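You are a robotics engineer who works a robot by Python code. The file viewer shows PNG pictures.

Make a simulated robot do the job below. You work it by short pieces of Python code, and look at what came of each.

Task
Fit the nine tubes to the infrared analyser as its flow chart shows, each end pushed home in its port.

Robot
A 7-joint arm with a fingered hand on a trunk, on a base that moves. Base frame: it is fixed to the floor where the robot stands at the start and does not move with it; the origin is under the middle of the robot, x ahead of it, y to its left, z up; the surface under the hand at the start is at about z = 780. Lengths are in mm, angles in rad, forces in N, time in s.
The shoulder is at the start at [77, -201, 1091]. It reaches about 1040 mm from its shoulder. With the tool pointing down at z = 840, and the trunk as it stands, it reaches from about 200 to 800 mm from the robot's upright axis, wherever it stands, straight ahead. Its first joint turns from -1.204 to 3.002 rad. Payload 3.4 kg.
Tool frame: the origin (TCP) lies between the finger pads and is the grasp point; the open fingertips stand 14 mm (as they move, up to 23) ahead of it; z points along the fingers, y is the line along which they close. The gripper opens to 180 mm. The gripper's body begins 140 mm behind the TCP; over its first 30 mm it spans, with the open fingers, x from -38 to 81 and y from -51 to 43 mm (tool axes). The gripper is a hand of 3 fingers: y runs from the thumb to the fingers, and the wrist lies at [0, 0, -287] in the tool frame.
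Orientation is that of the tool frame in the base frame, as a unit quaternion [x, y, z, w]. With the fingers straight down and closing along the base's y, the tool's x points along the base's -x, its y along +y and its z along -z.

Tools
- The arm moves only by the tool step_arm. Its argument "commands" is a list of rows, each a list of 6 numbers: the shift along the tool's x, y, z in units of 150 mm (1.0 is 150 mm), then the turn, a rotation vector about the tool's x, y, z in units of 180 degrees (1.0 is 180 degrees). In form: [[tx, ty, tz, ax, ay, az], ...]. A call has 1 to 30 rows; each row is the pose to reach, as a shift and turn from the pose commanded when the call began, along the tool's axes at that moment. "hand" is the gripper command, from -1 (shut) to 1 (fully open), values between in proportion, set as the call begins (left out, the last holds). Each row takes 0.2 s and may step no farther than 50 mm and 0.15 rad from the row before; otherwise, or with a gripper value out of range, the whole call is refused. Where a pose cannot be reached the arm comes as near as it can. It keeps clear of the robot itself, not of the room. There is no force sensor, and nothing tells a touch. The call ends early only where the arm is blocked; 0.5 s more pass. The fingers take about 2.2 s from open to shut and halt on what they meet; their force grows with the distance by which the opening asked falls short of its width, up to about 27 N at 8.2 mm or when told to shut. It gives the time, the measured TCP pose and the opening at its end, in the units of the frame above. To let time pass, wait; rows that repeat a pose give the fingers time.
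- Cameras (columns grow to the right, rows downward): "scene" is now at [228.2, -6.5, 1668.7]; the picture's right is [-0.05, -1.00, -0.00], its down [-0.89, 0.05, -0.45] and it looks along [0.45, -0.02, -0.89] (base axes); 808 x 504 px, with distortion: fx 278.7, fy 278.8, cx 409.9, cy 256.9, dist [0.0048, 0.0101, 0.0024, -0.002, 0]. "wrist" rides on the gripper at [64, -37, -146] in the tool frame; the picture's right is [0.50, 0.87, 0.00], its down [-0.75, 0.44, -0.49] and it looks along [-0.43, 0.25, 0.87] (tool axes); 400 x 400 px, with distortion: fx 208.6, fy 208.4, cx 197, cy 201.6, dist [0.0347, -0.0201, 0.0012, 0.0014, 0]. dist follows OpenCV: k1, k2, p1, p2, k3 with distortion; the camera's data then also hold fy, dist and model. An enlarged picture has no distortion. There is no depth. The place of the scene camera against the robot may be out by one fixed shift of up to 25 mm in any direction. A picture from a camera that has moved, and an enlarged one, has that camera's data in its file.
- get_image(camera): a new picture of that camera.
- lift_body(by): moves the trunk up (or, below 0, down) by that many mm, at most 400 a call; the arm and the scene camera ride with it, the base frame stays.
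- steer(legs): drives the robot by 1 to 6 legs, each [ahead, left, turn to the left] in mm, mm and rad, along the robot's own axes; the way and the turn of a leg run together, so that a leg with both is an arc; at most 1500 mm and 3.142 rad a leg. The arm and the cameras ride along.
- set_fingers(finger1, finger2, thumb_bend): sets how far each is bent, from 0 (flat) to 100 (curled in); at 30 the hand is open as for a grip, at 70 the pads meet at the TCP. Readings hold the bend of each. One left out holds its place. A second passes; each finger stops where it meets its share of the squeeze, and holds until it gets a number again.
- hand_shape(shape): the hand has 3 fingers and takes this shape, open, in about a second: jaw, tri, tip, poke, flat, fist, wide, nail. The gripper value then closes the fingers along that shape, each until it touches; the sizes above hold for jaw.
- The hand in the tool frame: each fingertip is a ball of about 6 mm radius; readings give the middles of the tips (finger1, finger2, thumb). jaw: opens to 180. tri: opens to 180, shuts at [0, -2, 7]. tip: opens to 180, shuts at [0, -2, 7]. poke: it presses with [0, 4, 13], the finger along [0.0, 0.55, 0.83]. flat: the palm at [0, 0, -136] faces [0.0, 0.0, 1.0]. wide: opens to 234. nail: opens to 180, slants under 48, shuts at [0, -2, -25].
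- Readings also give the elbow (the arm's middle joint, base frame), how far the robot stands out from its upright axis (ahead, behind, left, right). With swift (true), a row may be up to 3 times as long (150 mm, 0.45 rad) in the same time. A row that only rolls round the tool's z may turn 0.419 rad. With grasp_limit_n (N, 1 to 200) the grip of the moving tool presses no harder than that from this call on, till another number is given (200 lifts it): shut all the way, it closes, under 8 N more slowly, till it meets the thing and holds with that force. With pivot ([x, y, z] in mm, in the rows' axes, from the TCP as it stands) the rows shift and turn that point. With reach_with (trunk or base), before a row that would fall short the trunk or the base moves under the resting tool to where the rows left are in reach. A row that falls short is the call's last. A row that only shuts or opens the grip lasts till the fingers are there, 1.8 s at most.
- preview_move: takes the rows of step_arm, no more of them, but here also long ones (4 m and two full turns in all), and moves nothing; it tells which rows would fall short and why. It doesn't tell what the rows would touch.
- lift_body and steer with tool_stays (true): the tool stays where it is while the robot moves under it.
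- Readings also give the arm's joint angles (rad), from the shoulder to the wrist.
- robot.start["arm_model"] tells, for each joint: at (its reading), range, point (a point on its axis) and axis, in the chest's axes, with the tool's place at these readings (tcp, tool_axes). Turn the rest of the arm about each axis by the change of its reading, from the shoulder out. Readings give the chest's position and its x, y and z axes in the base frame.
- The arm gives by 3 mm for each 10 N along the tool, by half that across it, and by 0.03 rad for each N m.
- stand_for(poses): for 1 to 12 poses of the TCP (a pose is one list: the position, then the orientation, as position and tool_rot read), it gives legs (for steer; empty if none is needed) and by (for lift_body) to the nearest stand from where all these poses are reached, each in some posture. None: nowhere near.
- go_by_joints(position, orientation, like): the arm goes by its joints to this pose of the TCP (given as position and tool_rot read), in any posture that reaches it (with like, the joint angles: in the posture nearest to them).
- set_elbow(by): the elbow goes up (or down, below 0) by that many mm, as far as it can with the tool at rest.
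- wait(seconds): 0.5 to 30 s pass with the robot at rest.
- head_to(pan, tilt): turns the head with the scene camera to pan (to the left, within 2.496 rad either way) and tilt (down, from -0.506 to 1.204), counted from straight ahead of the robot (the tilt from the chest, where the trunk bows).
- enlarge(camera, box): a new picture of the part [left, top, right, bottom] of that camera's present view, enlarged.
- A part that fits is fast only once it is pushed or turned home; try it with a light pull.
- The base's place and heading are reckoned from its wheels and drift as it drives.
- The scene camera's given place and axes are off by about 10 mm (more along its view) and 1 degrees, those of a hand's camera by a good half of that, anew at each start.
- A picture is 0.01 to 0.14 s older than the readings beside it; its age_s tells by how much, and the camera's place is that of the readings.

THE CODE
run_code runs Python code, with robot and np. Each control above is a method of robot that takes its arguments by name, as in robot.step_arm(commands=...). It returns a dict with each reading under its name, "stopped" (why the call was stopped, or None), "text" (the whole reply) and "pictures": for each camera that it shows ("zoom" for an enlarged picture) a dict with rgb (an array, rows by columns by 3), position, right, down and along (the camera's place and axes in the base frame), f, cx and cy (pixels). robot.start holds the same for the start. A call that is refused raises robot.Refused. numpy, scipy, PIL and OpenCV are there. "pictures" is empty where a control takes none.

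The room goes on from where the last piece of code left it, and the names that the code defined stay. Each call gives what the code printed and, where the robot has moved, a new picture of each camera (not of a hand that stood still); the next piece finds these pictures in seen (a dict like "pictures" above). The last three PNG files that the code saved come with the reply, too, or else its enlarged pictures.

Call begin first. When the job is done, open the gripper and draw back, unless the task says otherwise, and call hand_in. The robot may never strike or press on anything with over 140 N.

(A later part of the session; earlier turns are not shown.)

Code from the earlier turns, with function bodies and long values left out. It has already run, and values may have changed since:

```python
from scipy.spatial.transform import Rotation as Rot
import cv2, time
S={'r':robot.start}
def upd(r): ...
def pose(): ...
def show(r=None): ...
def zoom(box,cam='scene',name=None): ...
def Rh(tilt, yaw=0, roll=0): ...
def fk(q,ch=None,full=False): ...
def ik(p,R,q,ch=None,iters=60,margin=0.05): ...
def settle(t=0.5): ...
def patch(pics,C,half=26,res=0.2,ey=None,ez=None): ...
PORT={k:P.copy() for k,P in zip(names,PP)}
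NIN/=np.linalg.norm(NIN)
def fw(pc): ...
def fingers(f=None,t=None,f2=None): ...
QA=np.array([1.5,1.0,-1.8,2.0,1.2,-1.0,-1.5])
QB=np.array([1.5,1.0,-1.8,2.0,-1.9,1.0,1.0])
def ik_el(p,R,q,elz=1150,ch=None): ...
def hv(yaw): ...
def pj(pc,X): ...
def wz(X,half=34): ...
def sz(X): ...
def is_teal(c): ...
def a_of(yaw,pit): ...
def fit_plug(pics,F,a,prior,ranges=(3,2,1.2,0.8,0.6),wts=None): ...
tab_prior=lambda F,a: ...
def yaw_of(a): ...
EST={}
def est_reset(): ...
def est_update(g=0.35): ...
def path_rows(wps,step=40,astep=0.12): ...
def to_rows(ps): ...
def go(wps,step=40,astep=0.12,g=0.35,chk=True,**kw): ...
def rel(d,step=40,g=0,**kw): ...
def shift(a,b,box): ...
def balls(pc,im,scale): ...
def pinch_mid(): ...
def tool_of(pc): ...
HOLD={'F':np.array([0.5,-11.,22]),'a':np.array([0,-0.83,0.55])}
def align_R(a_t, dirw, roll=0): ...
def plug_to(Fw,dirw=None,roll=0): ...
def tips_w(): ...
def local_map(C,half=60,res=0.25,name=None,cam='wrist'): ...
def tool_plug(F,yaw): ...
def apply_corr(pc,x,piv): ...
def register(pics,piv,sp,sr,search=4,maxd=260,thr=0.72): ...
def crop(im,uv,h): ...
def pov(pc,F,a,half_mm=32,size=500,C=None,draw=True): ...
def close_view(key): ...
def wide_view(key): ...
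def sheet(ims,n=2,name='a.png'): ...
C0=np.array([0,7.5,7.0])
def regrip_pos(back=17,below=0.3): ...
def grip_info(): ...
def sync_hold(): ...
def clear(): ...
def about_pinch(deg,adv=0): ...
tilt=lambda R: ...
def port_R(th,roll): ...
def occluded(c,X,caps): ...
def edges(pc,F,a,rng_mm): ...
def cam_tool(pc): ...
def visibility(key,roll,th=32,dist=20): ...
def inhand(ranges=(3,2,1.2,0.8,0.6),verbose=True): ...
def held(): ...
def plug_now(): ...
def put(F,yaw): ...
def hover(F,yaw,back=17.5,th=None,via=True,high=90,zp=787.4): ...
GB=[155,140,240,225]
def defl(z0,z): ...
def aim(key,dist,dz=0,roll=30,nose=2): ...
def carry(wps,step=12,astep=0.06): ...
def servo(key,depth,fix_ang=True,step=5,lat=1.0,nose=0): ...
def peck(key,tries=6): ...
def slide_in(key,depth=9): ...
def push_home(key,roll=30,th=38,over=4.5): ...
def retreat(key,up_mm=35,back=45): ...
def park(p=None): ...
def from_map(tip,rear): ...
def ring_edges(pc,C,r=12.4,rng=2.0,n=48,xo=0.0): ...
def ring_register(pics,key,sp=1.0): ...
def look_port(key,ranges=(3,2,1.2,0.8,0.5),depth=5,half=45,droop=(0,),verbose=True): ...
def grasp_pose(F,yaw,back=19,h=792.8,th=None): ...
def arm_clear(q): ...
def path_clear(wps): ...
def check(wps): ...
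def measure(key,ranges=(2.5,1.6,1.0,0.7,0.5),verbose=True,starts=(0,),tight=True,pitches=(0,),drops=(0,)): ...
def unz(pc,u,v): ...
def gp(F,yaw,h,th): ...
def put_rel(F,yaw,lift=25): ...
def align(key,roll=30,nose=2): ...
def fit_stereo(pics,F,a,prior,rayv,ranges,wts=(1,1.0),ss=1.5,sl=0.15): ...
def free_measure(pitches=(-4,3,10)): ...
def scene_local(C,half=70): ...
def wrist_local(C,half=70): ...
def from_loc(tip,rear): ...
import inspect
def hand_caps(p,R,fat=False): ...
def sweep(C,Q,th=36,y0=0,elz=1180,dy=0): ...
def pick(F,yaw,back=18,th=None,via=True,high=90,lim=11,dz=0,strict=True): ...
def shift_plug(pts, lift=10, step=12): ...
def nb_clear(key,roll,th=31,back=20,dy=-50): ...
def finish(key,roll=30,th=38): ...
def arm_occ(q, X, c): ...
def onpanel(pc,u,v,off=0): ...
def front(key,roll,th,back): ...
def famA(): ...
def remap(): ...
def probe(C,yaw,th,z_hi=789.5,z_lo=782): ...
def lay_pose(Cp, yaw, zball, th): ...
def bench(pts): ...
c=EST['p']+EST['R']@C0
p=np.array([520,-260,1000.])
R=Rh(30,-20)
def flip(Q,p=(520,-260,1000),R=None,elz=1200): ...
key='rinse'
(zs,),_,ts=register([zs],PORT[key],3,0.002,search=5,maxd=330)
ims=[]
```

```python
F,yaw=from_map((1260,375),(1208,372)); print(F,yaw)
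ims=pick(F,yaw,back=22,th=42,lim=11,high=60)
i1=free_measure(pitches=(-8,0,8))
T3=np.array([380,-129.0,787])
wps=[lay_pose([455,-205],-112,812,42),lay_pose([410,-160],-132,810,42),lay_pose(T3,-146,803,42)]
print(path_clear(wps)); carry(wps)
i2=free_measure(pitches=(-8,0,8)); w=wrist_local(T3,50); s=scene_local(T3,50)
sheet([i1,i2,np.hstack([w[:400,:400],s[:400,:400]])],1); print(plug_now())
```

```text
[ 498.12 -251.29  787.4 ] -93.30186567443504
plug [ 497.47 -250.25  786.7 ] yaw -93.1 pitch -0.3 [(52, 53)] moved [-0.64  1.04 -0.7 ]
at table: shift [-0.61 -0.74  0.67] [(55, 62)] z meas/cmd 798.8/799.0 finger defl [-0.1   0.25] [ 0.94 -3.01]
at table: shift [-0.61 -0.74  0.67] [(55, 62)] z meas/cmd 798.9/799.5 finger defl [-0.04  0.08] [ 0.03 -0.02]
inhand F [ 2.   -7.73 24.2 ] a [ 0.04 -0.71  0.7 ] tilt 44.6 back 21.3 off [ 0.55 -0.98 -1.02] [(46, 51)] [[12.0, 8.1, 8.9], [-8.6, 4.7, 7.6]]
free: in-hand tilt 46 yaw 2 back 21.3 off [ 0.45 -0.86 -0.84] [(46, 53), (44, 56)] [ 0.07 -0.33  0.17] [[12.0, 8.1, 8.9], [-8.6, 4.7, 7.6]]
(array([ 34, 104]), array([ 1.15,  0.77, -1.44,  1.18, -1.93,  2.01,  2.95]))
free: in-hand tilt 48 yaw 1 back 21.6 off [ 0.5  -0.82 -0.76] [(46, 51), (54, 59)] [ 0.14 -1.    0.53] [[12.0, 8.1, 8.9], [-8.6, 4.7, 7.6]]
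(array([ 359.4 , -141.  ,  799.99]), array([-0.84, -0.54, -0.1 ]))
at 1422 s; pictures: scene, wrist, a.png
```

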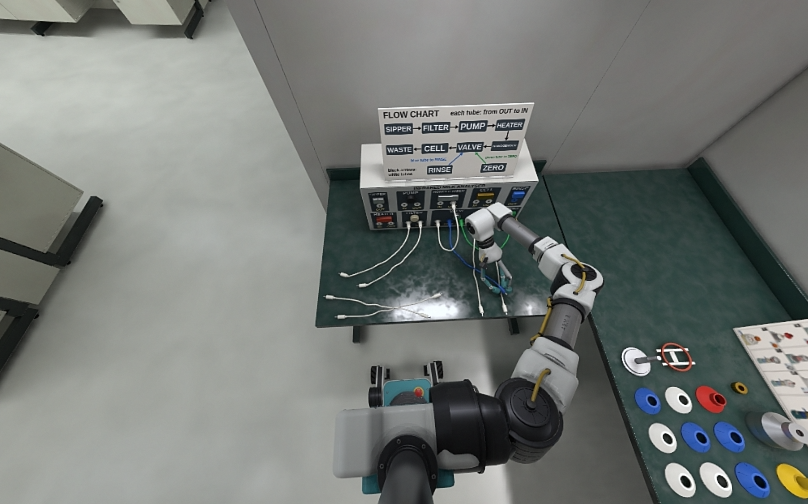

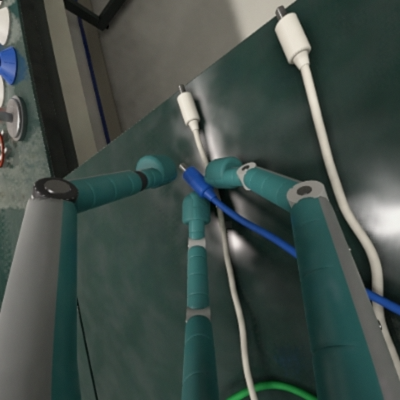

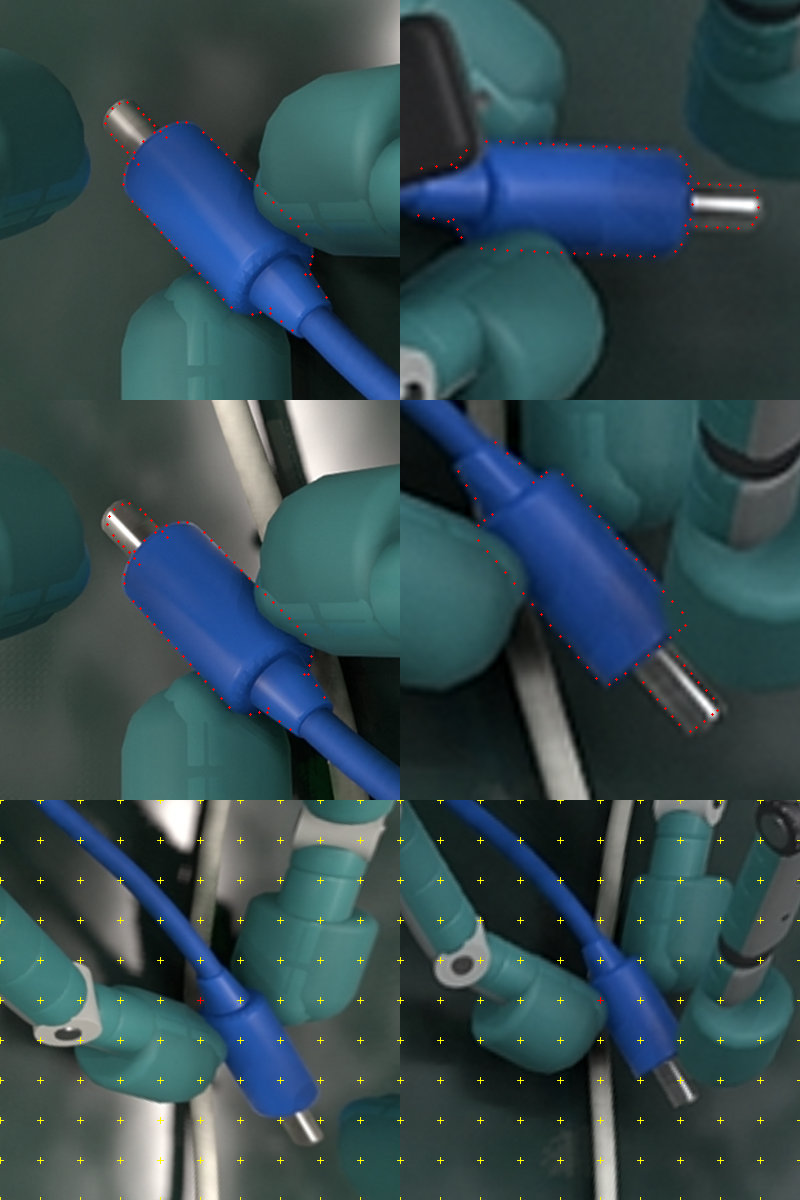

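```python
r=fingers(t=68.6); settle(); print(S['r']['bend'],S['r']['fingertips'])
T4=T3+[0,3,0]; out=[]
go([lay_pose(T4,-146,798,42)+(4,),lay_pose(T4,-146,794,42)+(2,)],g=0,chk=False); settle()
def fm(**kw):
    # like free_measure, but accepts fits with the thumb in the way
    return free_measure(**kw)
src=inspect.getsource(free_measure).replace('qq[0][0]>30','qq[0][0]>16'); exec(src)
for z in (791.5,789.5,787.5):
    go([lay_pose(T4,-146,z,42)+(1,)],g=0,chk=False); settle(); print(z,(pose()[0]+pose()[1]@C0)[2],S['r']['fingertips'][2]); HOLD['off']=HOLD['off']+np.array([0,0.4,0.4]); out.append(free_measure(pitches=(-6,0,6)))
sheet(out,1)
```

```text
[66.0, 68.0, 68.0] [[12.0, 8.1, 8.9], [-8.6, 4.7, 7.6], [-0.4, -11.4, 6.5]]
791.5 790.3803702840498 [-0.4, -11.4, 6.5]
free: in-hand tilt 42 yaw 2 back 21.4 off [ 0.57 -0.65 -0.77] [(29, 30), (46, 50)] [0.3  0.56 0.76] [[12.0, 8.1, 8.9], [-8.6, 4.7, 7.6]]
789.5 789.7793017581155 [-0.7, -11.6, 8.6]
free: in-hand tilt 39 yaw 2 back 20.7 off [ 0.71 -0.77 -1.  ] [(29, 29), (41, 48)] [-0.39 -0.1   0.1 ] [[12.2, 6.7, 9.5], [-8.6, 4.7, 7.6]]
787.5 789.1768293683593 [0.6, -11.3, 6.9]
free: in-hand tilt 39 yaw 1 back 21.1 off [ 0.47 -0.42 -0.52] [(29, 29), (43, 48)] [-0.23 -0.51  0.31] [[12.2, 6.7, 9.5], [-8.6, 4.7, 7.6]]
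at 1430 s; pictures: scene, wrist, a.png
```

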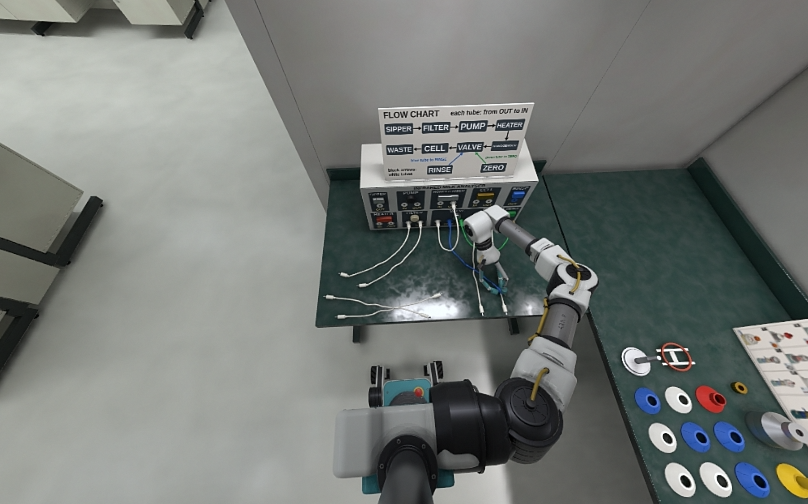

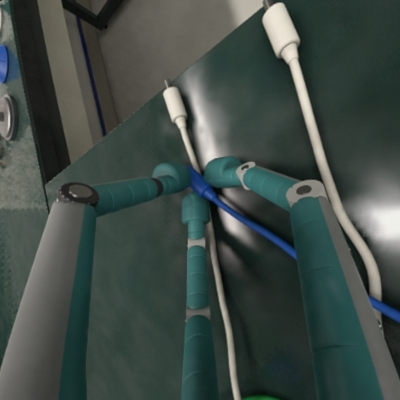

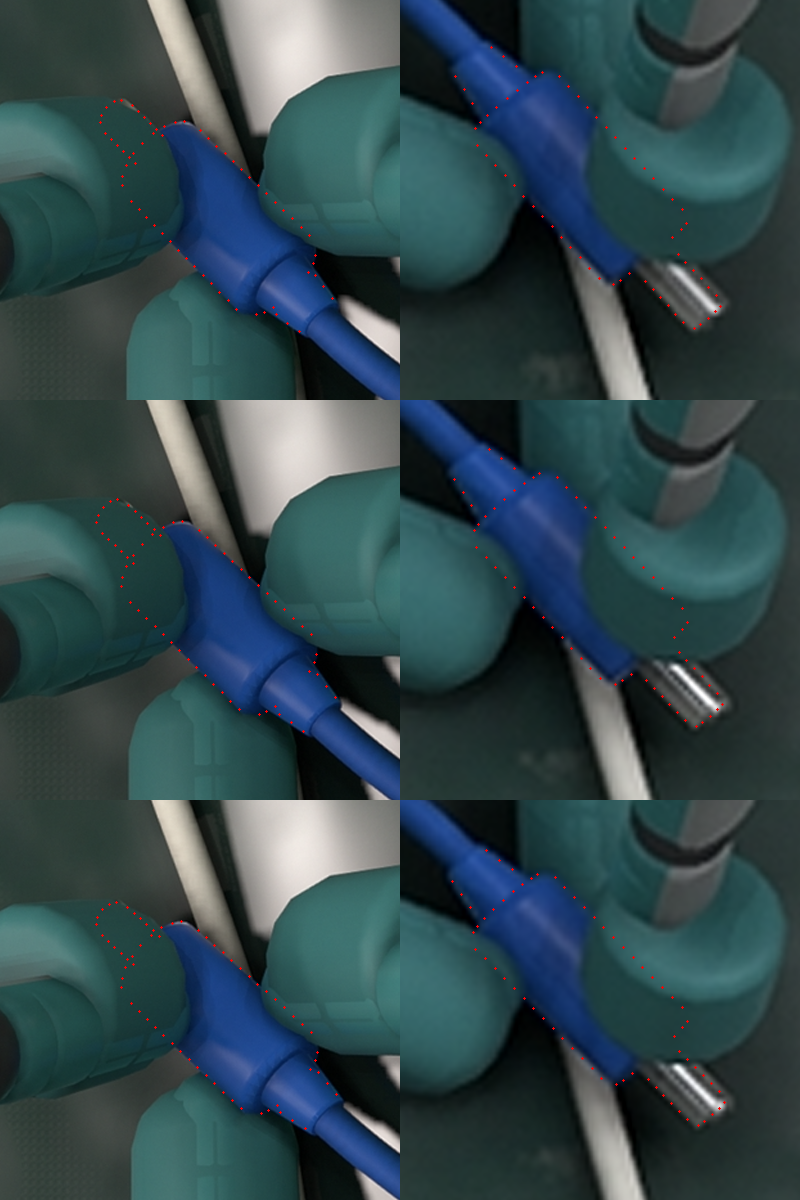

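```python
out=[]; T5_=T3+[0,0.3,0]
go([lay_pose(T4,-146,795,42)+(3,),lay_pose(T5_,-146,795,42)+(3,),lay_pose(T5_,-146,791,42)+(2,)],g=0,chk=False)
for z in (788.5,786.5):
    go([lay_pose(T5_,-146,z,42)+(1,)],g=0,chk=False); settle(); print(z,(pose()[0]+pose()[1]@C0)[2],S['r']['fingertips'][2]); HOLD['off']=HOLD['off']+np.array([0,0.4,0.4]); out.append(free_measure(pitches=(-6,0,6)))
rel([0,0,20],step=4); settle(); est_update(0.4)
for k in range(2): i=free_measure(pitches=(-6,0,6))
out.append(i); print(S['r']['fingertips']); sheet(out,1)
```

```text
788.5 789.3764588170735 [-0.7, -10.7, 7.2]
free: in-hand tilt 42 yaw 2 back 21.4 off [ 0.75 -0.3  -0.37] [(26, 29), (45, 50)] [ 0.61 -0.93  1.19] [[12.6, 6.7, 8.6], [-8.6, 4.7, 7.6]]
786.5 787.2758269933672 [-0.4, -9.7, 7.3]
free: in-hand tilt 44 yaw -1 back 21.5 off [ 0.86 -0.99 -1.  ] [(26, 27), (46, 47)] [0.31 0.92 0.85] [[12.6, 4.2, 8.9], [-8.8, 4.7, 7.9]]
free: in-hand tilt 48 yaw -1 back 21.3 off [-0.35 -0.11 -0.11] [(29, 32), (47, 51)] [-0.82  0.25 -0.  ] [[12.9, 7.9, 10.1], [-9.3, 6.0, 8.4]]
free: in-hand tilt 45 yaw 1 back 21.7 off [ 0.17 -0.97 -0.99] [(30, 32), (49, 51)] [-0.75  0.32  0.03] [[12.9, 7.9, 10.1], [-9.3, 6.0, 8.4]]
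[[12.9, 7.9, 10.1], [-9.3, 6.0, 8.4], [-0.4, -11.0, 8.9]]
at 1437 s; pictures: scene, wrist, a.png
```

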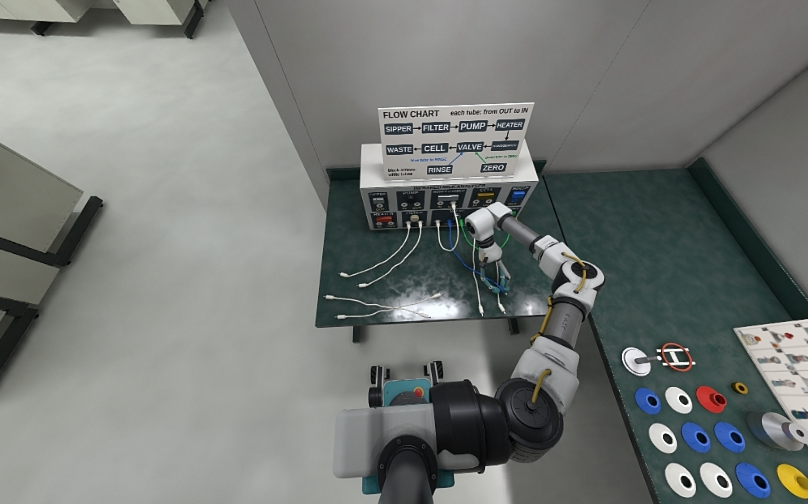

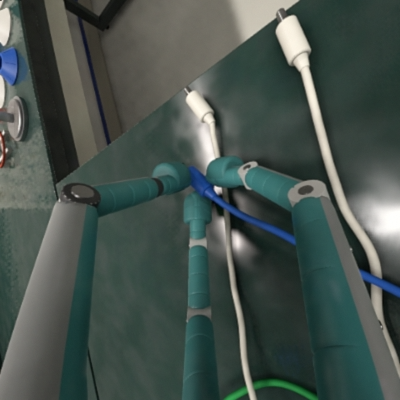

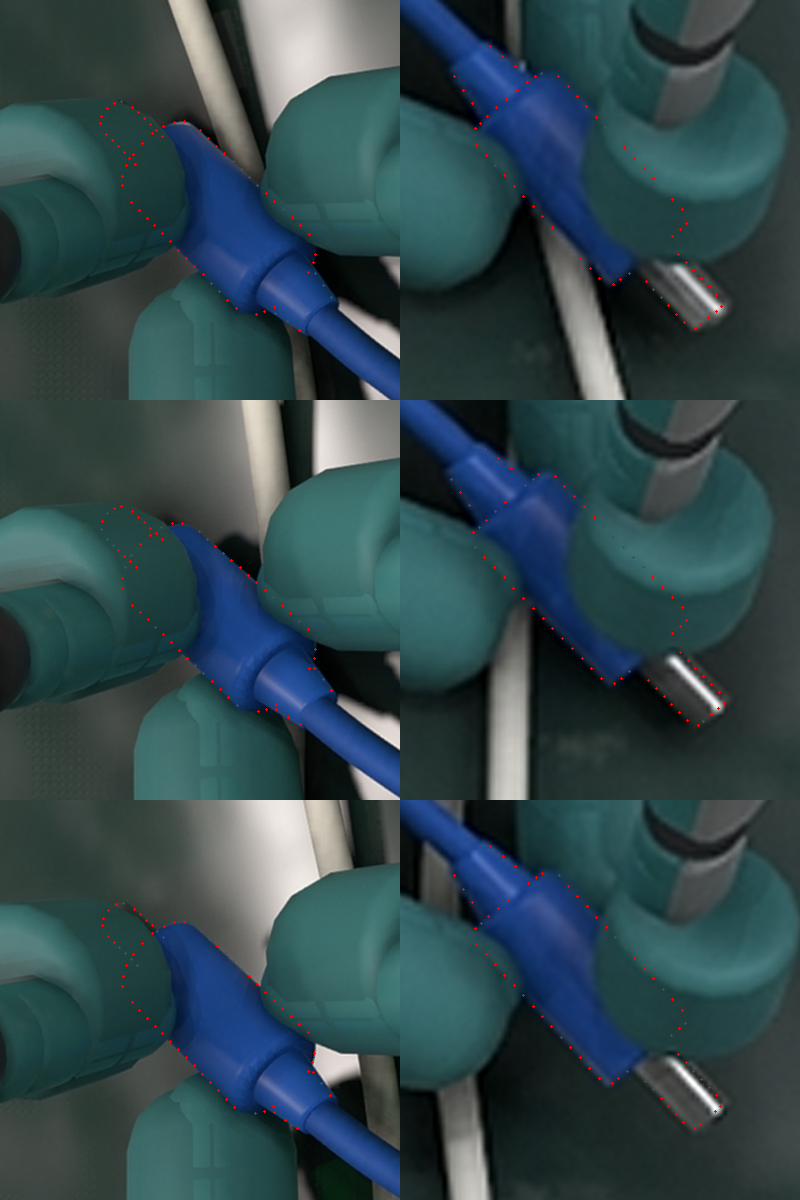

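```python
def rep():
    Fw,aw=plug_now(); print('   ->',np.round(Fw),'heading %.0f pitch %.0f'%(yaw_of(aw),np.degrees(np.arcsin(aw[2]))),'thumb',S['r']['fingertips'][2])
wps=[plug_to([400,-160,860],hv(-130),5),plug_to([460,-195,915],hv(-95),22)]
print(path_clear(wps)); carry(wps); out=[free_measure(pitches=(-4,3,9))]; rep()
wps=[plug_to([555,-205,945],hv(-52),45)]
print(path_clear(wps)); carry(wps); out.append(free_measure(pitches=(-4,3,9))); rep()
sheet(out,1)
```

```text
(array([ 33, 125]), array([ 1.55,  0.98, -1.81,  1.9 , -2.37,  1.85,  2.73]))
free: in-hand tilt 38 yaw 2 back 21.5 off [ 0.33 -1.24 -1.6 ] [(30, 30), (15, 17)] [-0.18 -0.37  0.15] [[12.9, 7.9, 10.1], [-9.3, 6.0, 8.4]]
   -> [ 459. -194.  916.] heading -99 pitch 6 thumb [-0.4, -11.0, 8.9]
(array([203, 203]), array([ 1.82,  1.53, -2.1 ,  2.06, -2.71,  0.7 ,  2.29]))
free: in-hand tilt 36 yaw 3 back 21.4 off [ 0.01 -0.94 -1.27] [(32, 33), (17, 22)] [ 0.25 -0.51  0.27] [[12.9, 7.9, 10.1], [-9.3, 6.0, 8.4]]
   -> [ 554. -206.  945.] heading -54 pitch 0 thumb [-0.4, -11.0, 8.9]
at 1451 s; pictures: scene, wrist, a.png
```

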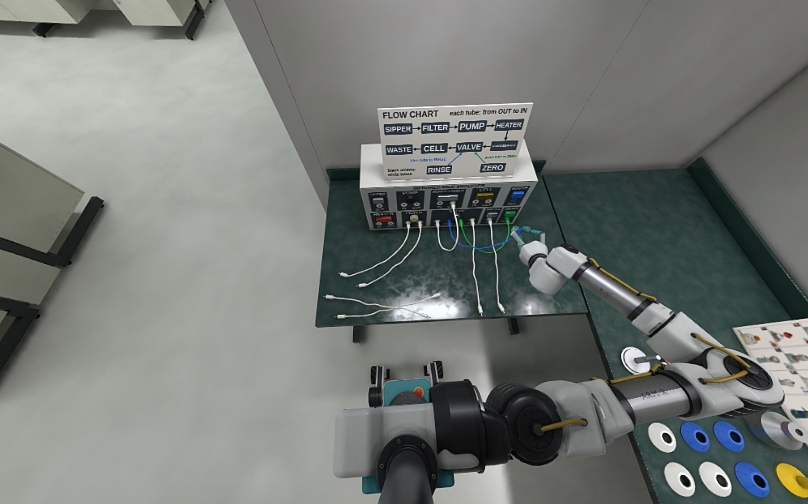

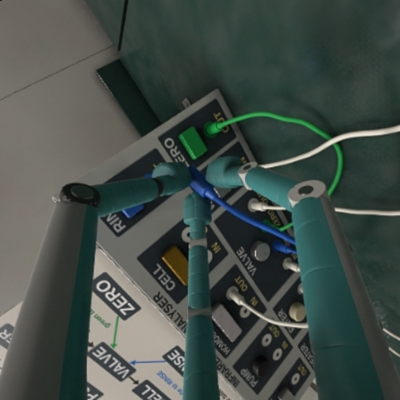

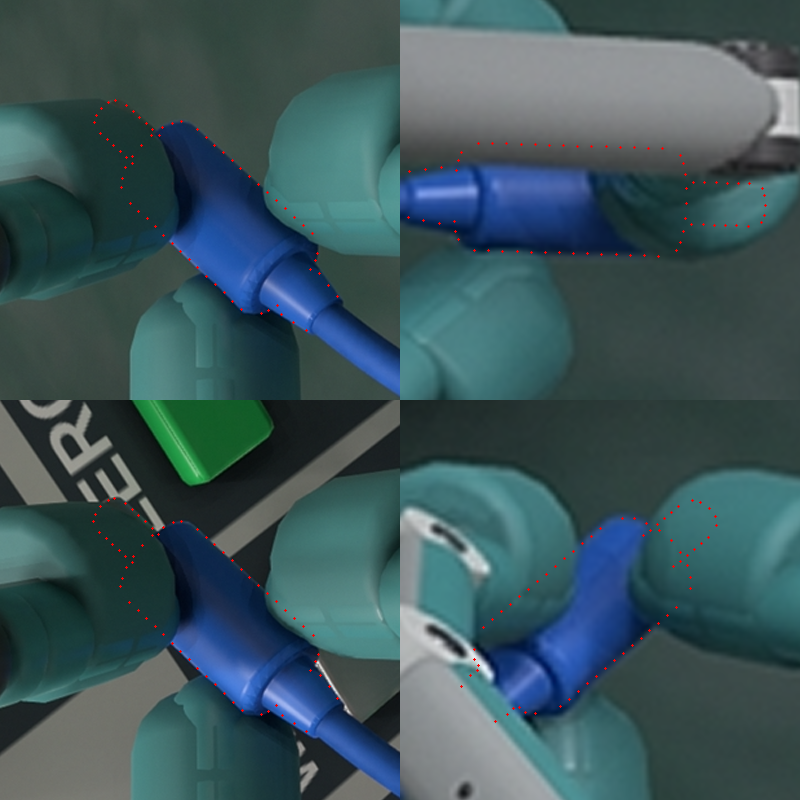

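```python
carry([plug_to([540,-205,940],hv(-66),42)])
r=fingers(t=69.8); settle(); out=[free_measure(pitches=(-9,-4,2))]; rep()
carry([plug_to([580,-204,950],hv(-42),48)]); out.append(free_measure(pitches=(-5,0,5))); rep()
sheet(out,1)
```

```text
free: in-hand tilt 43 yaw 1 back 21.0 off [ 0.09 -0.3  -0.32] [(30, 30), (26, 29)] [-0.13  0.02  0.14] [[14.3, 10.0, 10.5], [-8.2, 6.1, 7.7]]
   -> [ 540. -203.  938.] heading -59 pitch -3 thumb [0.0, -7.4, 7.8]
free: in-hand tilt 40 yaw 3 back 21.4 off [ 0.62 -1.17 -1.43] [(34, 36), (17, 17)] [-0.04 -0.45  0.27] [[14.3, 10.0, 10.5], [-8.2, 6.1, 7.7]]
   -> [ 580. -204.  949.] heading -46 pitch 0 thumb [-0.1, -5.4, 6.6]
at 1460 s; pictures: scene, wrist, a.png
```

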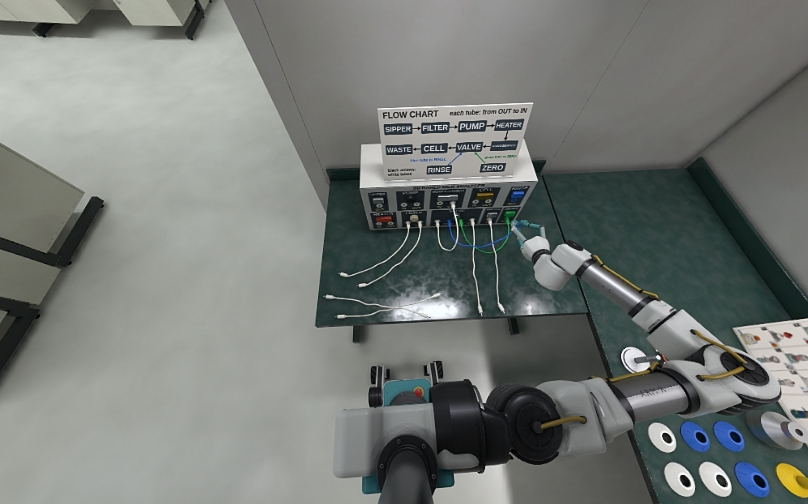

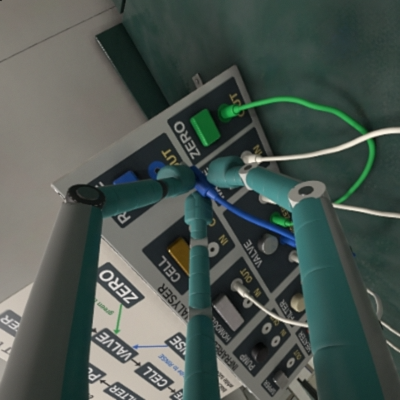

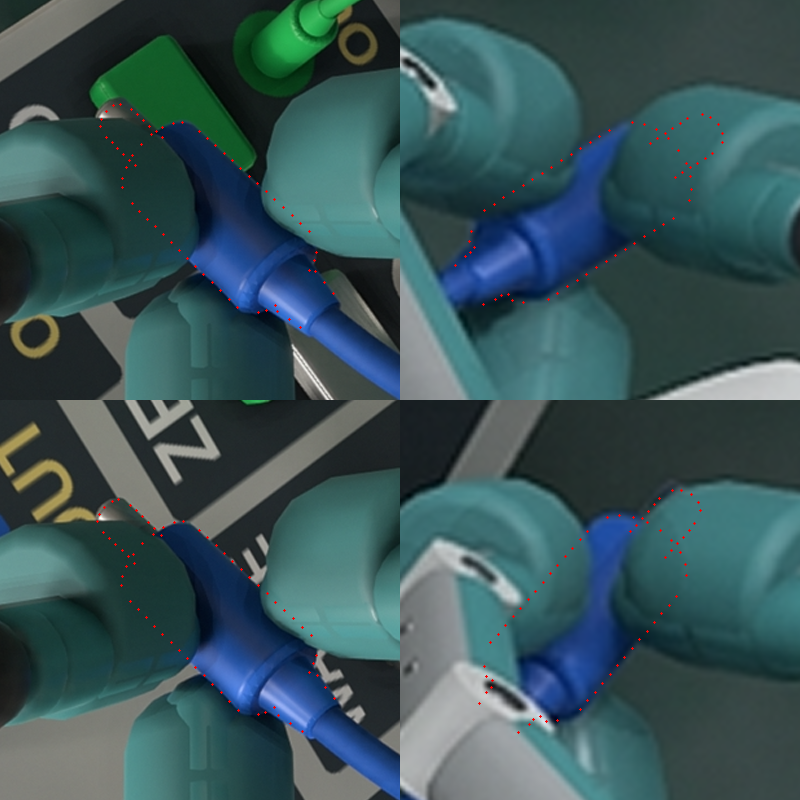

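```python
out=[]
for Fp,h in (([615,-204,955],-28),([632,-204,955],-16)):
    w=plug_to(Fp,hv(h),52); print(path_clear([w])[0]); carry([w],step=8,astep=0.05); out.append(free_measure(pitches=(-5,0,5))); rep()
sheet(out,1)
```

```text
[168 182]
Traceback (most recent call last):
  File "code152", line 3, in <module>
    w=plug_to(Fp,hv(h),52); print(path_clear([w])[0]); carry([w],step=8,astep=0.05); out.append(free_measure(pitches=(-5,0,5))); rep()
                                                       ~~~~~^^^^^^^^^^^^^^^^^^^^^^^
  File "code57", line 4, in carry
    if 'every row' not in txt: raise RuntimeError(txt)
                               ^^^^^^^^^^^^^^^^^^^^^^^
RuntimeError: would fall short: row 3 (row 3: the arm can't take that pose from this posture; short by 12.0 mm and 0.122 rad; another posture of the arm reaches the last pose; with reach_with the robot looks for a place from which the rows are in reach)
at 1462 s; pictures: scene, wrist
```

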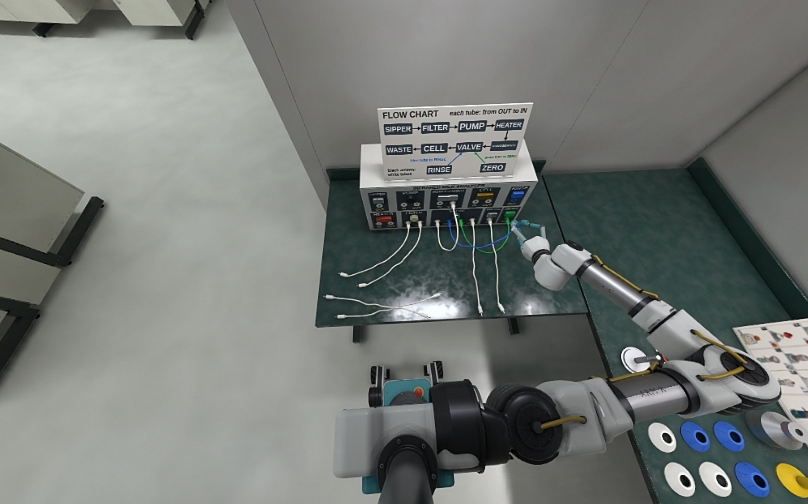

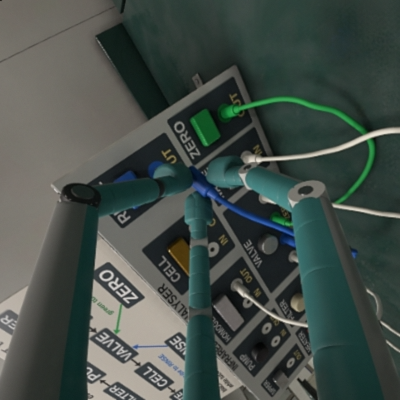

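```python
show(); q0=np.array(S['r']['joint angles'])
for elz in (1080,1130,1180,1230,1280):
    q,ok=ik_el(EST['p'],EST['R'],q0,elz); s='%d %s %s'%(elz,ok,np.round(q[4:],2))
    for Fp,h in (([600,-204,955],-36),([615,-204,955],-28),([632,-204,955],-16),([650,-204,955],-8),([672,-204,955],-1)):
        p,R=plug_to(Fp,hv(h),52); q,ok=ik_el(p,R,q,elz); s+=' | %d %s'%(ok,np.round(q[4:],2))
    print(s,arm_clear(q))
```

```text
t 1459.7
position [558.5, -195.3, 960.1]
tool_rot [-0.214, 0.835, -0.155, 0.483]
grip_width 6.4
bend [65.0, 68.0, 69.0]
fingertips [[14.3, 10.0, 10.5], [-8.2, 6.1, 7.7], [-0.1, -5.4, 6.6]]
joint angles [1.705, 1.534, -1.997, 1.995, -2.766, 0.538, 2.285]
elbow [17.7, -319.8, 1262.2]
robot x, y, heading [-49.1, 262.5, -0.004]
trunk travel left (down, up) [-377.0, 166.0]
1080 True [-2.41  0.7   1.4 ] | 1 [-1.88  0.52  0.84] | 1 [-1.48  0.54  0.39] | 1 [-1.15  0.75 -0.06] | 1 [-1.11  0.97 -0.24] | 1 [-1.2   1.21 -0.39] (88, 174)
1130 True [-2.47  0.63  1.62] | 1 [-1.84  0.38  0.95] | 1 [-1.26  0.37  0.31] | 1 [-0.82  0.58 -0.2 ] | 1 [-0.71  0.79 -0.38] | 1 [-0.67  1.02 -0.51] (88, 173)
1180 True [-2.55  0.58  1.83] | 1 [-1.85  0.25  1.09] | 1 [-0.84  0.18  0.03] | 1 [-0.42  0.44 -0.46] | 1 [-0.31  0.67 -0.59] | 1 [-0.22  0.9  -0.69] (88, 175)
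1230 True [-2.68  0.54  2.12] | 1 [-2.06  0.14  1.47] | 1 [ 0.06 -0.02 -0.81] | 1 [ 0.14  0.34 -0.88] | 1 [ 0.1   0.6  -0.85] | 1 [ 0.2   0.84 -0.9 ] (88, 180)
1280 True [-2.81  0.54  2.37] | 1 [-2.48  0.15  1.99] | 0 [-2.81 -0.04  2.32] | 0 [-2.81 -0.43  2.32] | 0 [-2.81 -0.69  2.35] | 1 [-2.81 -0.92  2.39] (88, 193)
at 1462 s; pictures: none, as the robot has not moved
```

```python
r=upd(robot.set_elbow(by=-160)); settle(); est_update(0.5); print(r['elbow'],r['joint angles'],held())
out=[]
for Fp,h in (([600,-204,955],-36),([615,-204,955],-28),([632,-204,955],-16)):
    w=plug_to(Fp,hv(h),52); carry([w],step=8,astep=0.04); out.append(free_measure(pitches=(-5,0,5))); rep(); print(S['r']['elbow'],S['r']['joint angles'])
sheet(out,1)
```

```text
[-6.2, -323.3, 1202.7] [2.272, 1.632, -2.396, 2.023, -2.506, 0.572, 1.984] True
free: in-hand tilt 51 yaw -7 back 21.6 off [-0.47  0.11  0.02] [(27, 28), (20, 23)] [-0.15  0.21 -0.26] [[14.4, 8.9, 10.1], [-8.2, 6.1, 7.7]]
   -> [ 601. -201.  956.] heading -21 pitch 0 thumb [-0.4, -9.8, 7.1]
[-6.2, -324.8, 1204.1] [2.112, 1.628, -2.327, 1.805, -1.927, 0.216, 1.349]
free: in-hand tilt 50 yaw -6 back 24.1 off [-0.26 -0.52 -0.48] [(29, 32), (23, 31)] [-0.84  1.34 -1.26] [[14.4, 8.9, 10.1], [-8.2, 6.1, 7.7]]
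   -> [ 618. -205.  955.] heading -30 pitch 1 thumb [-0.4, -9.8, 7.1]
[19.6, -318.0, 1221.7] [2.166, 1.552, -2.33, 1.892, -2.44, 0.401, 1.986]
free: in-hand tilt 47 yaw -8 back 23.6 off [-1.   -0.33 -0.49] [(22, 25), (20, 23)] [-1.22 -0.74 -0.16] [[14.4, 8.9, 10.1], [-8.2, 6.1, 7.7]]
   -> [ 631. -204.  954.] heading -17 pitch 3 thumb [-0.4, -9.8, 7.1]
[14.7, -321.0, 1206.1] [1.36, 1.559, -1.792, 1.78, -0.218, 0.01, -0.398]
at 1482 s; pictures: scene, wrist, a.png
```

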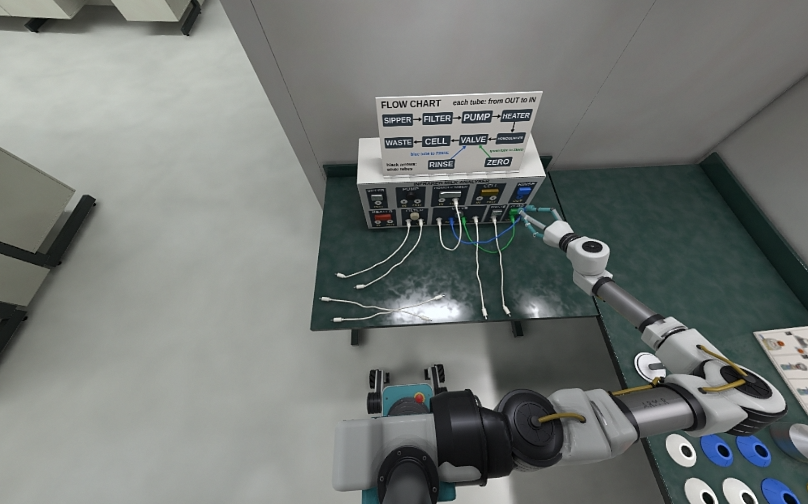

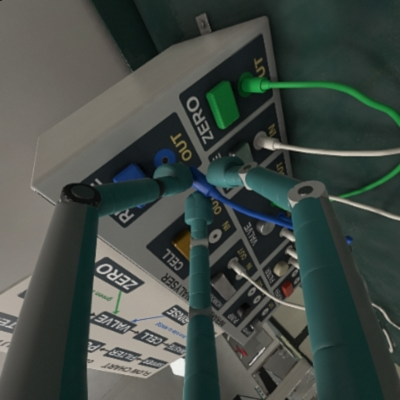

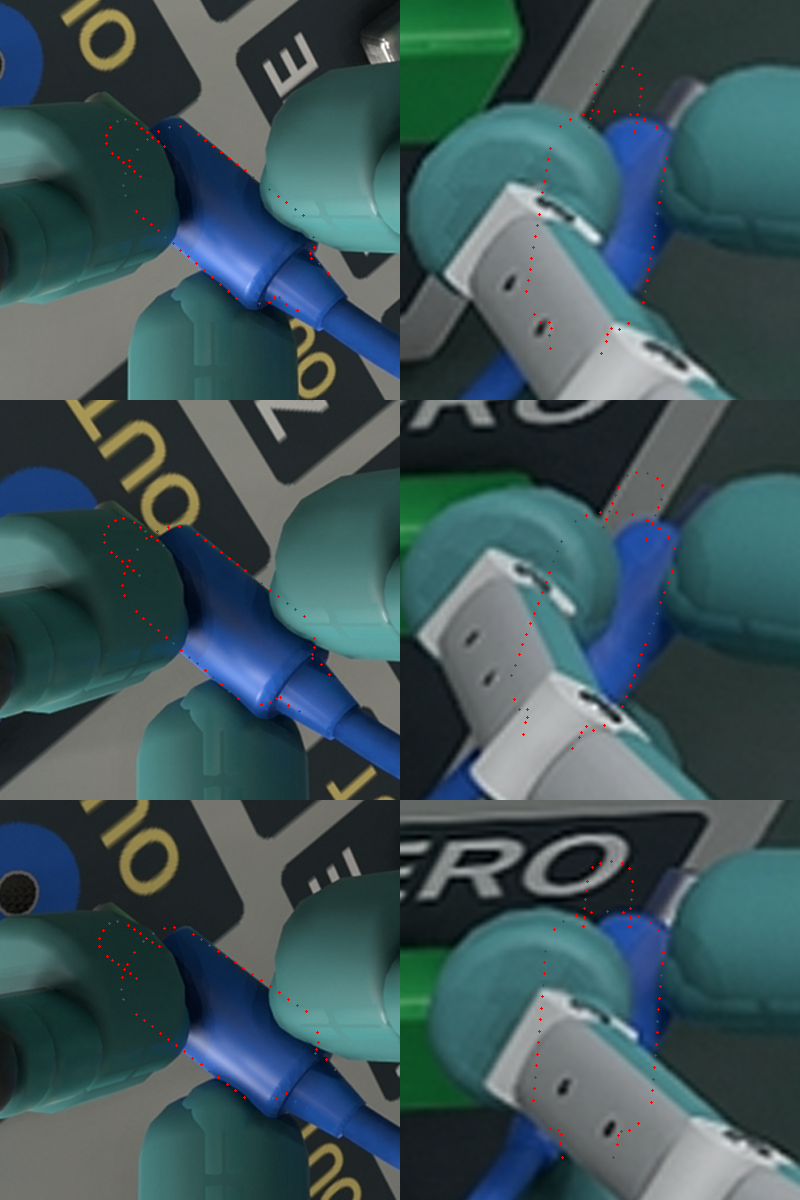

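```python
_hc1=hand_caps
def hand_caps(p,R,fat=False):
    caps=_hc1(p,R,fat); t=np.array(S['r']['fingertips'])
    if t[2][1]<0 and not fat:
        for k,u in enumerate(([0.866,0.5],[-0.866,0.5],[0,-1.])):
            d=np.array([u[0]*0.74,u[1]*0.74,-0.67]); caps.append((p+R@(t[k]+d*5.5),p+R@(t[k]+d*15),10.3))
    return caps
def set_hold(tl,yw,back,off=(0.4,-1.0,-1.2)):
    a=np.array([np.sin(np.radians(yw)),-np.cos(np.radians(tl)),np.sin(np.radians(tl))]); a/=np.linalg.norm(a)
    HOLD['a']=a; HOLD['off']=np.array(off,float); HOLD['F']=pinch_mid()-HOLD['off']+a*back
def refit(pics,p,R,tls,yws,back=21.4,off=(0.4,-1.0,-1.2),sl=1.0,ranges=(1.6,1.1,0.7,0.5)):
    res=[]; m=p+R@pinch_mid(); rayv=m-pics[0]['position']; rayv/=np.linalg.norm(rayv)
    for tl in tls:
        for yw in yws:
            set_hold(tl,yw,back,off); a1=R@HOLD['a']; F1=p+R@HOLD['F']; o0=HOLD['off'].copy()
            def pr(F,a):
                d=m-F; b=-d@a; d=R.T@(d-a*(d@a))-o0; return np.r_[d/np.array([0.7,1.0,1.0]),(a-a1)/0.08,(b-back)/1.0]
            F,a,qq,s=fit_stereo(pics,F1,a1,pr,rayv,ranges,sl=sl); sh=S['sh']; at=R.T@a; d=m+sh-F
            sc=sum(w*(2*q[0]-q[1]) for w,q in zip((1,1.3),qq)); res.append((sc,F,a,qq,sh))
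            print(tl,yw,'-> tilt %.1f yaw %.1f back %.1f'%(np.degrees(np.arctan2(at[2],-at[1])),np.degrees(at[0]),-d@a),np.round(R.T@(d-a*(d@a)),1),qq,np.round(sh,1),'%.0f'%sc)
    return max(res,key=lambda r:r[0])
zf=fw(zoom(GB,'wrist')); p,R=tool_of(zf); zs=sz(p+R@C0); (zs,),_,ts=register([zs],PORT[key],3,0.002,search=5,maxd=330); print(ts); zf['caps']=zs['caps']=hand_caps(p,R)
sc,F,a,qq,sh=refit([zf,zs],p,R,(30,35,40),(-2,2,6))
zf['position']=zf['position']+sh
sheet([np.hstack([pov(pc,F,a,28,700,F-a*9) for pc in (zf,zs)])],1); print(yaw_of(a),np.degrees(np.arcsin(a[2])),F)
```

```text
3 ports rms 0.02 corr [ 0.07 -2.39 -1.21]
30 -2 -> tilt 31.2 yaw -4.9 back 21.5 [-0.3 -0.9 -1.6] [(4, 4), (7, 7)] [0.5 0.3 0. ] 13
30 2 -> tilt 30.3 yaw 3.5 back 21.3 [ 0.8 -0.4 -0.8] [(2, 2), (9, 9)] [-0.5 -0.3  0. ] 14
30 6 -> tilt 33.2 yaw 6.9 back 21.1 [ 0.3 -0.7 -1.2] [(4, 4), (8, 8)] [-0.9 -0.5 -0.1] 14
35 -2 -> tilt 33.2 yaw 5.1 back 21.5 [ 1.  -1.2 -2.1] [(2, 2), (8, 9)] [ 2.   2.  -0.4] 11
35 2 -> tilt 41.7 yaw 0.6 back 20.9 [ 0.5 -0.5 -0.6] [(3, 3), (8, 8)] [-1.7 -1.2 -0. ] 13
35 6 -> tilt 33.1 yaw 6.8 back 20.6 [ 0.4 -0.8 -1.3] [(3, 3), (8, 10)] [-1.2 -0.1 -0.6] 11
40 -2 -> tilt 33.2 yaw -2.2 back 20.9 [ 0.8 -1.2 -1.8] [(1, 1), (11, 14)] [ 0.8  1.4 -0.7] 11
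40 2 -> tilt 34.1 yaw 4.3 back 21.1 [ 1.  -1.2 -1.9] [(2, 2), (7, 8)] [ 1.4  1.9 -0.6] 10
40 6 -> tilt 42.6 yaw 4.6 back 21.6 [-0.  -0.5 -0.6] [(5, 5), (8, 10)] [-1.  -0.7  0. ] 13
-37.23624391910729 0.27708875742318234 [ 625.94 -209.19  952.51]
at 1485 s; pictures: a.png
```

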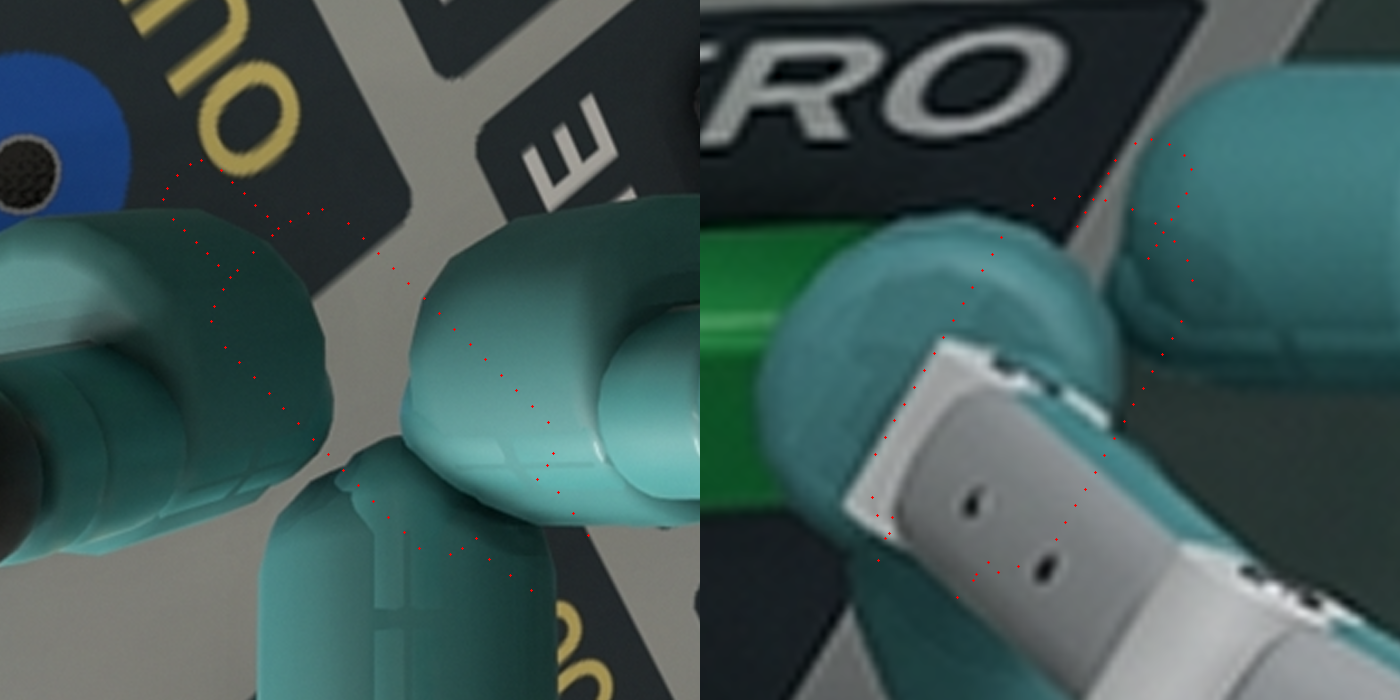

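```python
settle(); fingers(62); go([(EST['p']+[-50,0,30],None)],g=0.5); 
go([(np.array([520,-260,1000.]),Rh(30,-20))],g=0.5); print(S['r']['joint angles'])
fingers(60); fingers(t=100); settle(1.0); fingers(63,100); print(S['r']['bend'])
if not famA(): flip(QA)
im=remap()
cam=S['tl'][0]['position']
for k in ('cell_out','rinse'):
    for th in (70,80):
        for roll in (32,):
            s=''
            for nm,Q in (('A',QA),('B',QB)):
                q,ok=ik_el(PORT[k]-NIN*22-port_R(35,0)@C0,port_R(35,0),Q,1200)
                for t in np.linspace(0,1,12): R=port_R(35+t*(th-35),t*roll); q,ok=ik(PORT[k]-NIN*22-R@C0,R,q)
                s+=' | %s %s %s clr %s occ %s'%(nm,ok,np.round(q,1),arm_clear(q),arm_occ(q,PORT[k]-NIN*10,cam))
            print(k,th,roll,s)
```

```text
[-0.239, 2.295, -0.236, 1.742, -1.19, 0.513, 0.571]
[63.0, 63.0, 100.0]
True [ 1.13  1.5  -1.05  2.08  1.13 -1.31 -2.18]
t: 1501.5
position: [520.0, -261.0, 1000.2]
tool_rot: [-0.552, 0.792, -0.213, 0.151]
grip_width: 50.0
shape: fingers
bend: [63.0, 63.0, 100.0]
fingertips: [[19.4, 11.5, 7.1], [-19.0, 10.9, 7.2], [0.0,
[0.97, 1.504, -0.899, 2.101, 1.114, -1.302, -2.162] [35.5, -319.4, 1207.6]
cell_out 70 32  | A True [ 0.6  1.3 -1.   1.8 -0.5 -0.3 -0.8] clr (117, 122) occ [151, 221, 77, 137, 320] | B True [ 0.9  1.3 -1.   1.8 -2.8  0.3  1.6] clr (117, 179) occ [151, 152, 77, 137, 320]
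cell_out 80 32  | A True [ 0.5  1.2 -1.   1.8 -0.9 -0.5 -0.5] clr (127, 89) occ [166, 234, 86, 140, 320] | B True [ 0.2  1.  -0.1  1.8 -2.8  0.4  1.2] clr (127, 135) occ [175, 184, 86, 140, 320]
rinse 70 32  | A True [ 0.2  1.3 -0.5  1.7 -0.2 -0.1 -1.1] clr (120, 121) occ [166, 220, 84, 143, 316] | B True [ 0.2  1.3 -0.5  1.6 -0.7  0.  -0.6] clr (120, 126) occ [163, 230, 84, 143, 316]
rinse 80 32  | A True [ 0.1  1.  -0.2  1.6 -0.7 -0.1 -0.9] clr (129, 76) occ [175, 235, 91, 144, 316] | B True [ 0.1  1.  -0.2  1.5 -1.5  0.  -0.1] clr (129, 114) occ [174, 238, 91, 144, 316]
at 1505 s; pictures: scene, wrist, a.png
```

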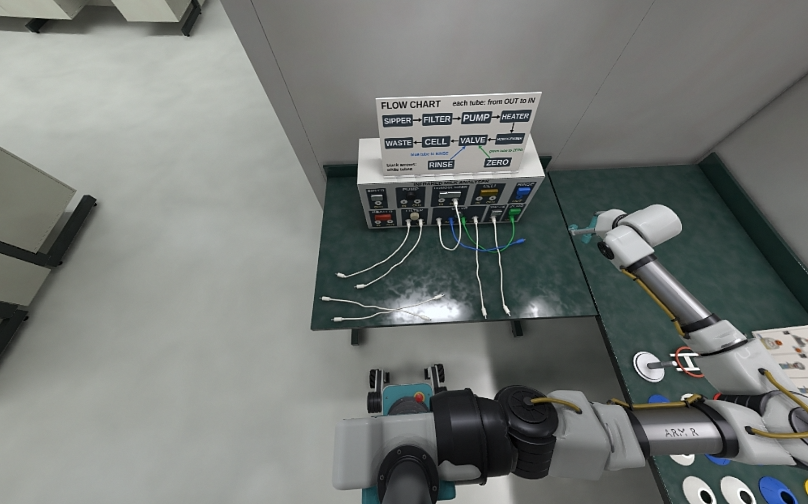

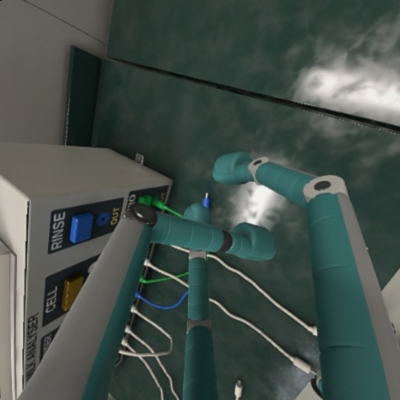

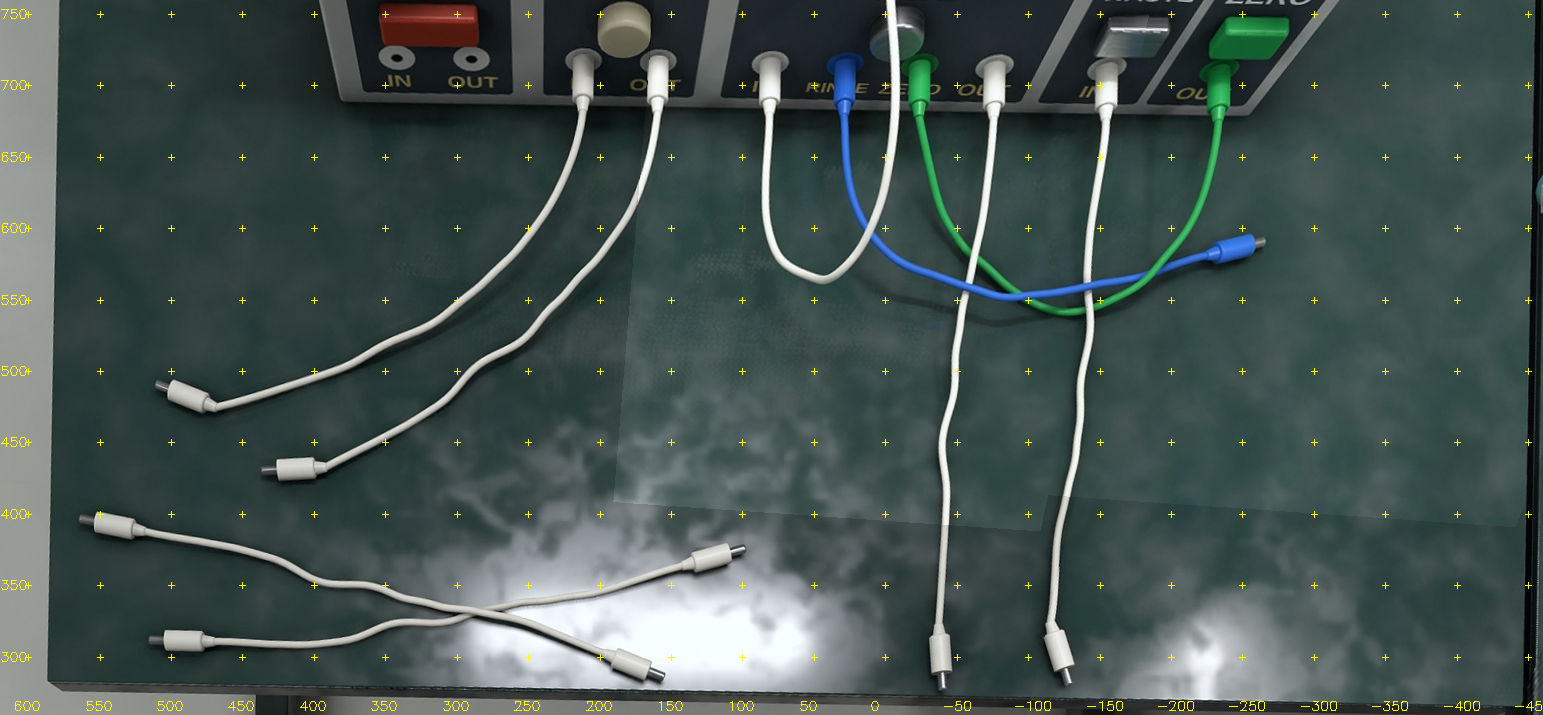

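```python
go([(np.array([560,-270,880.]),Rh(25,-10))],g=0.5); settle()
Fg=np.array([589,-256,789.]); 
zf=wz(Fg-hv(-75)*15,70); zs=sz(Fg); (zs,),_,ts=register([zs],PORT['rinse'],3,0.002,search=5,maxd=330); print(ts)
sheet([np.hstack([pov(pc,Fg,hv(-75),55,700,Fg-hv(-75)*15,draw=False) for pc in (zf,zs)])],1)
```

```text
no ports
at 1507 s; pictures: scene, wrist, a.png
```

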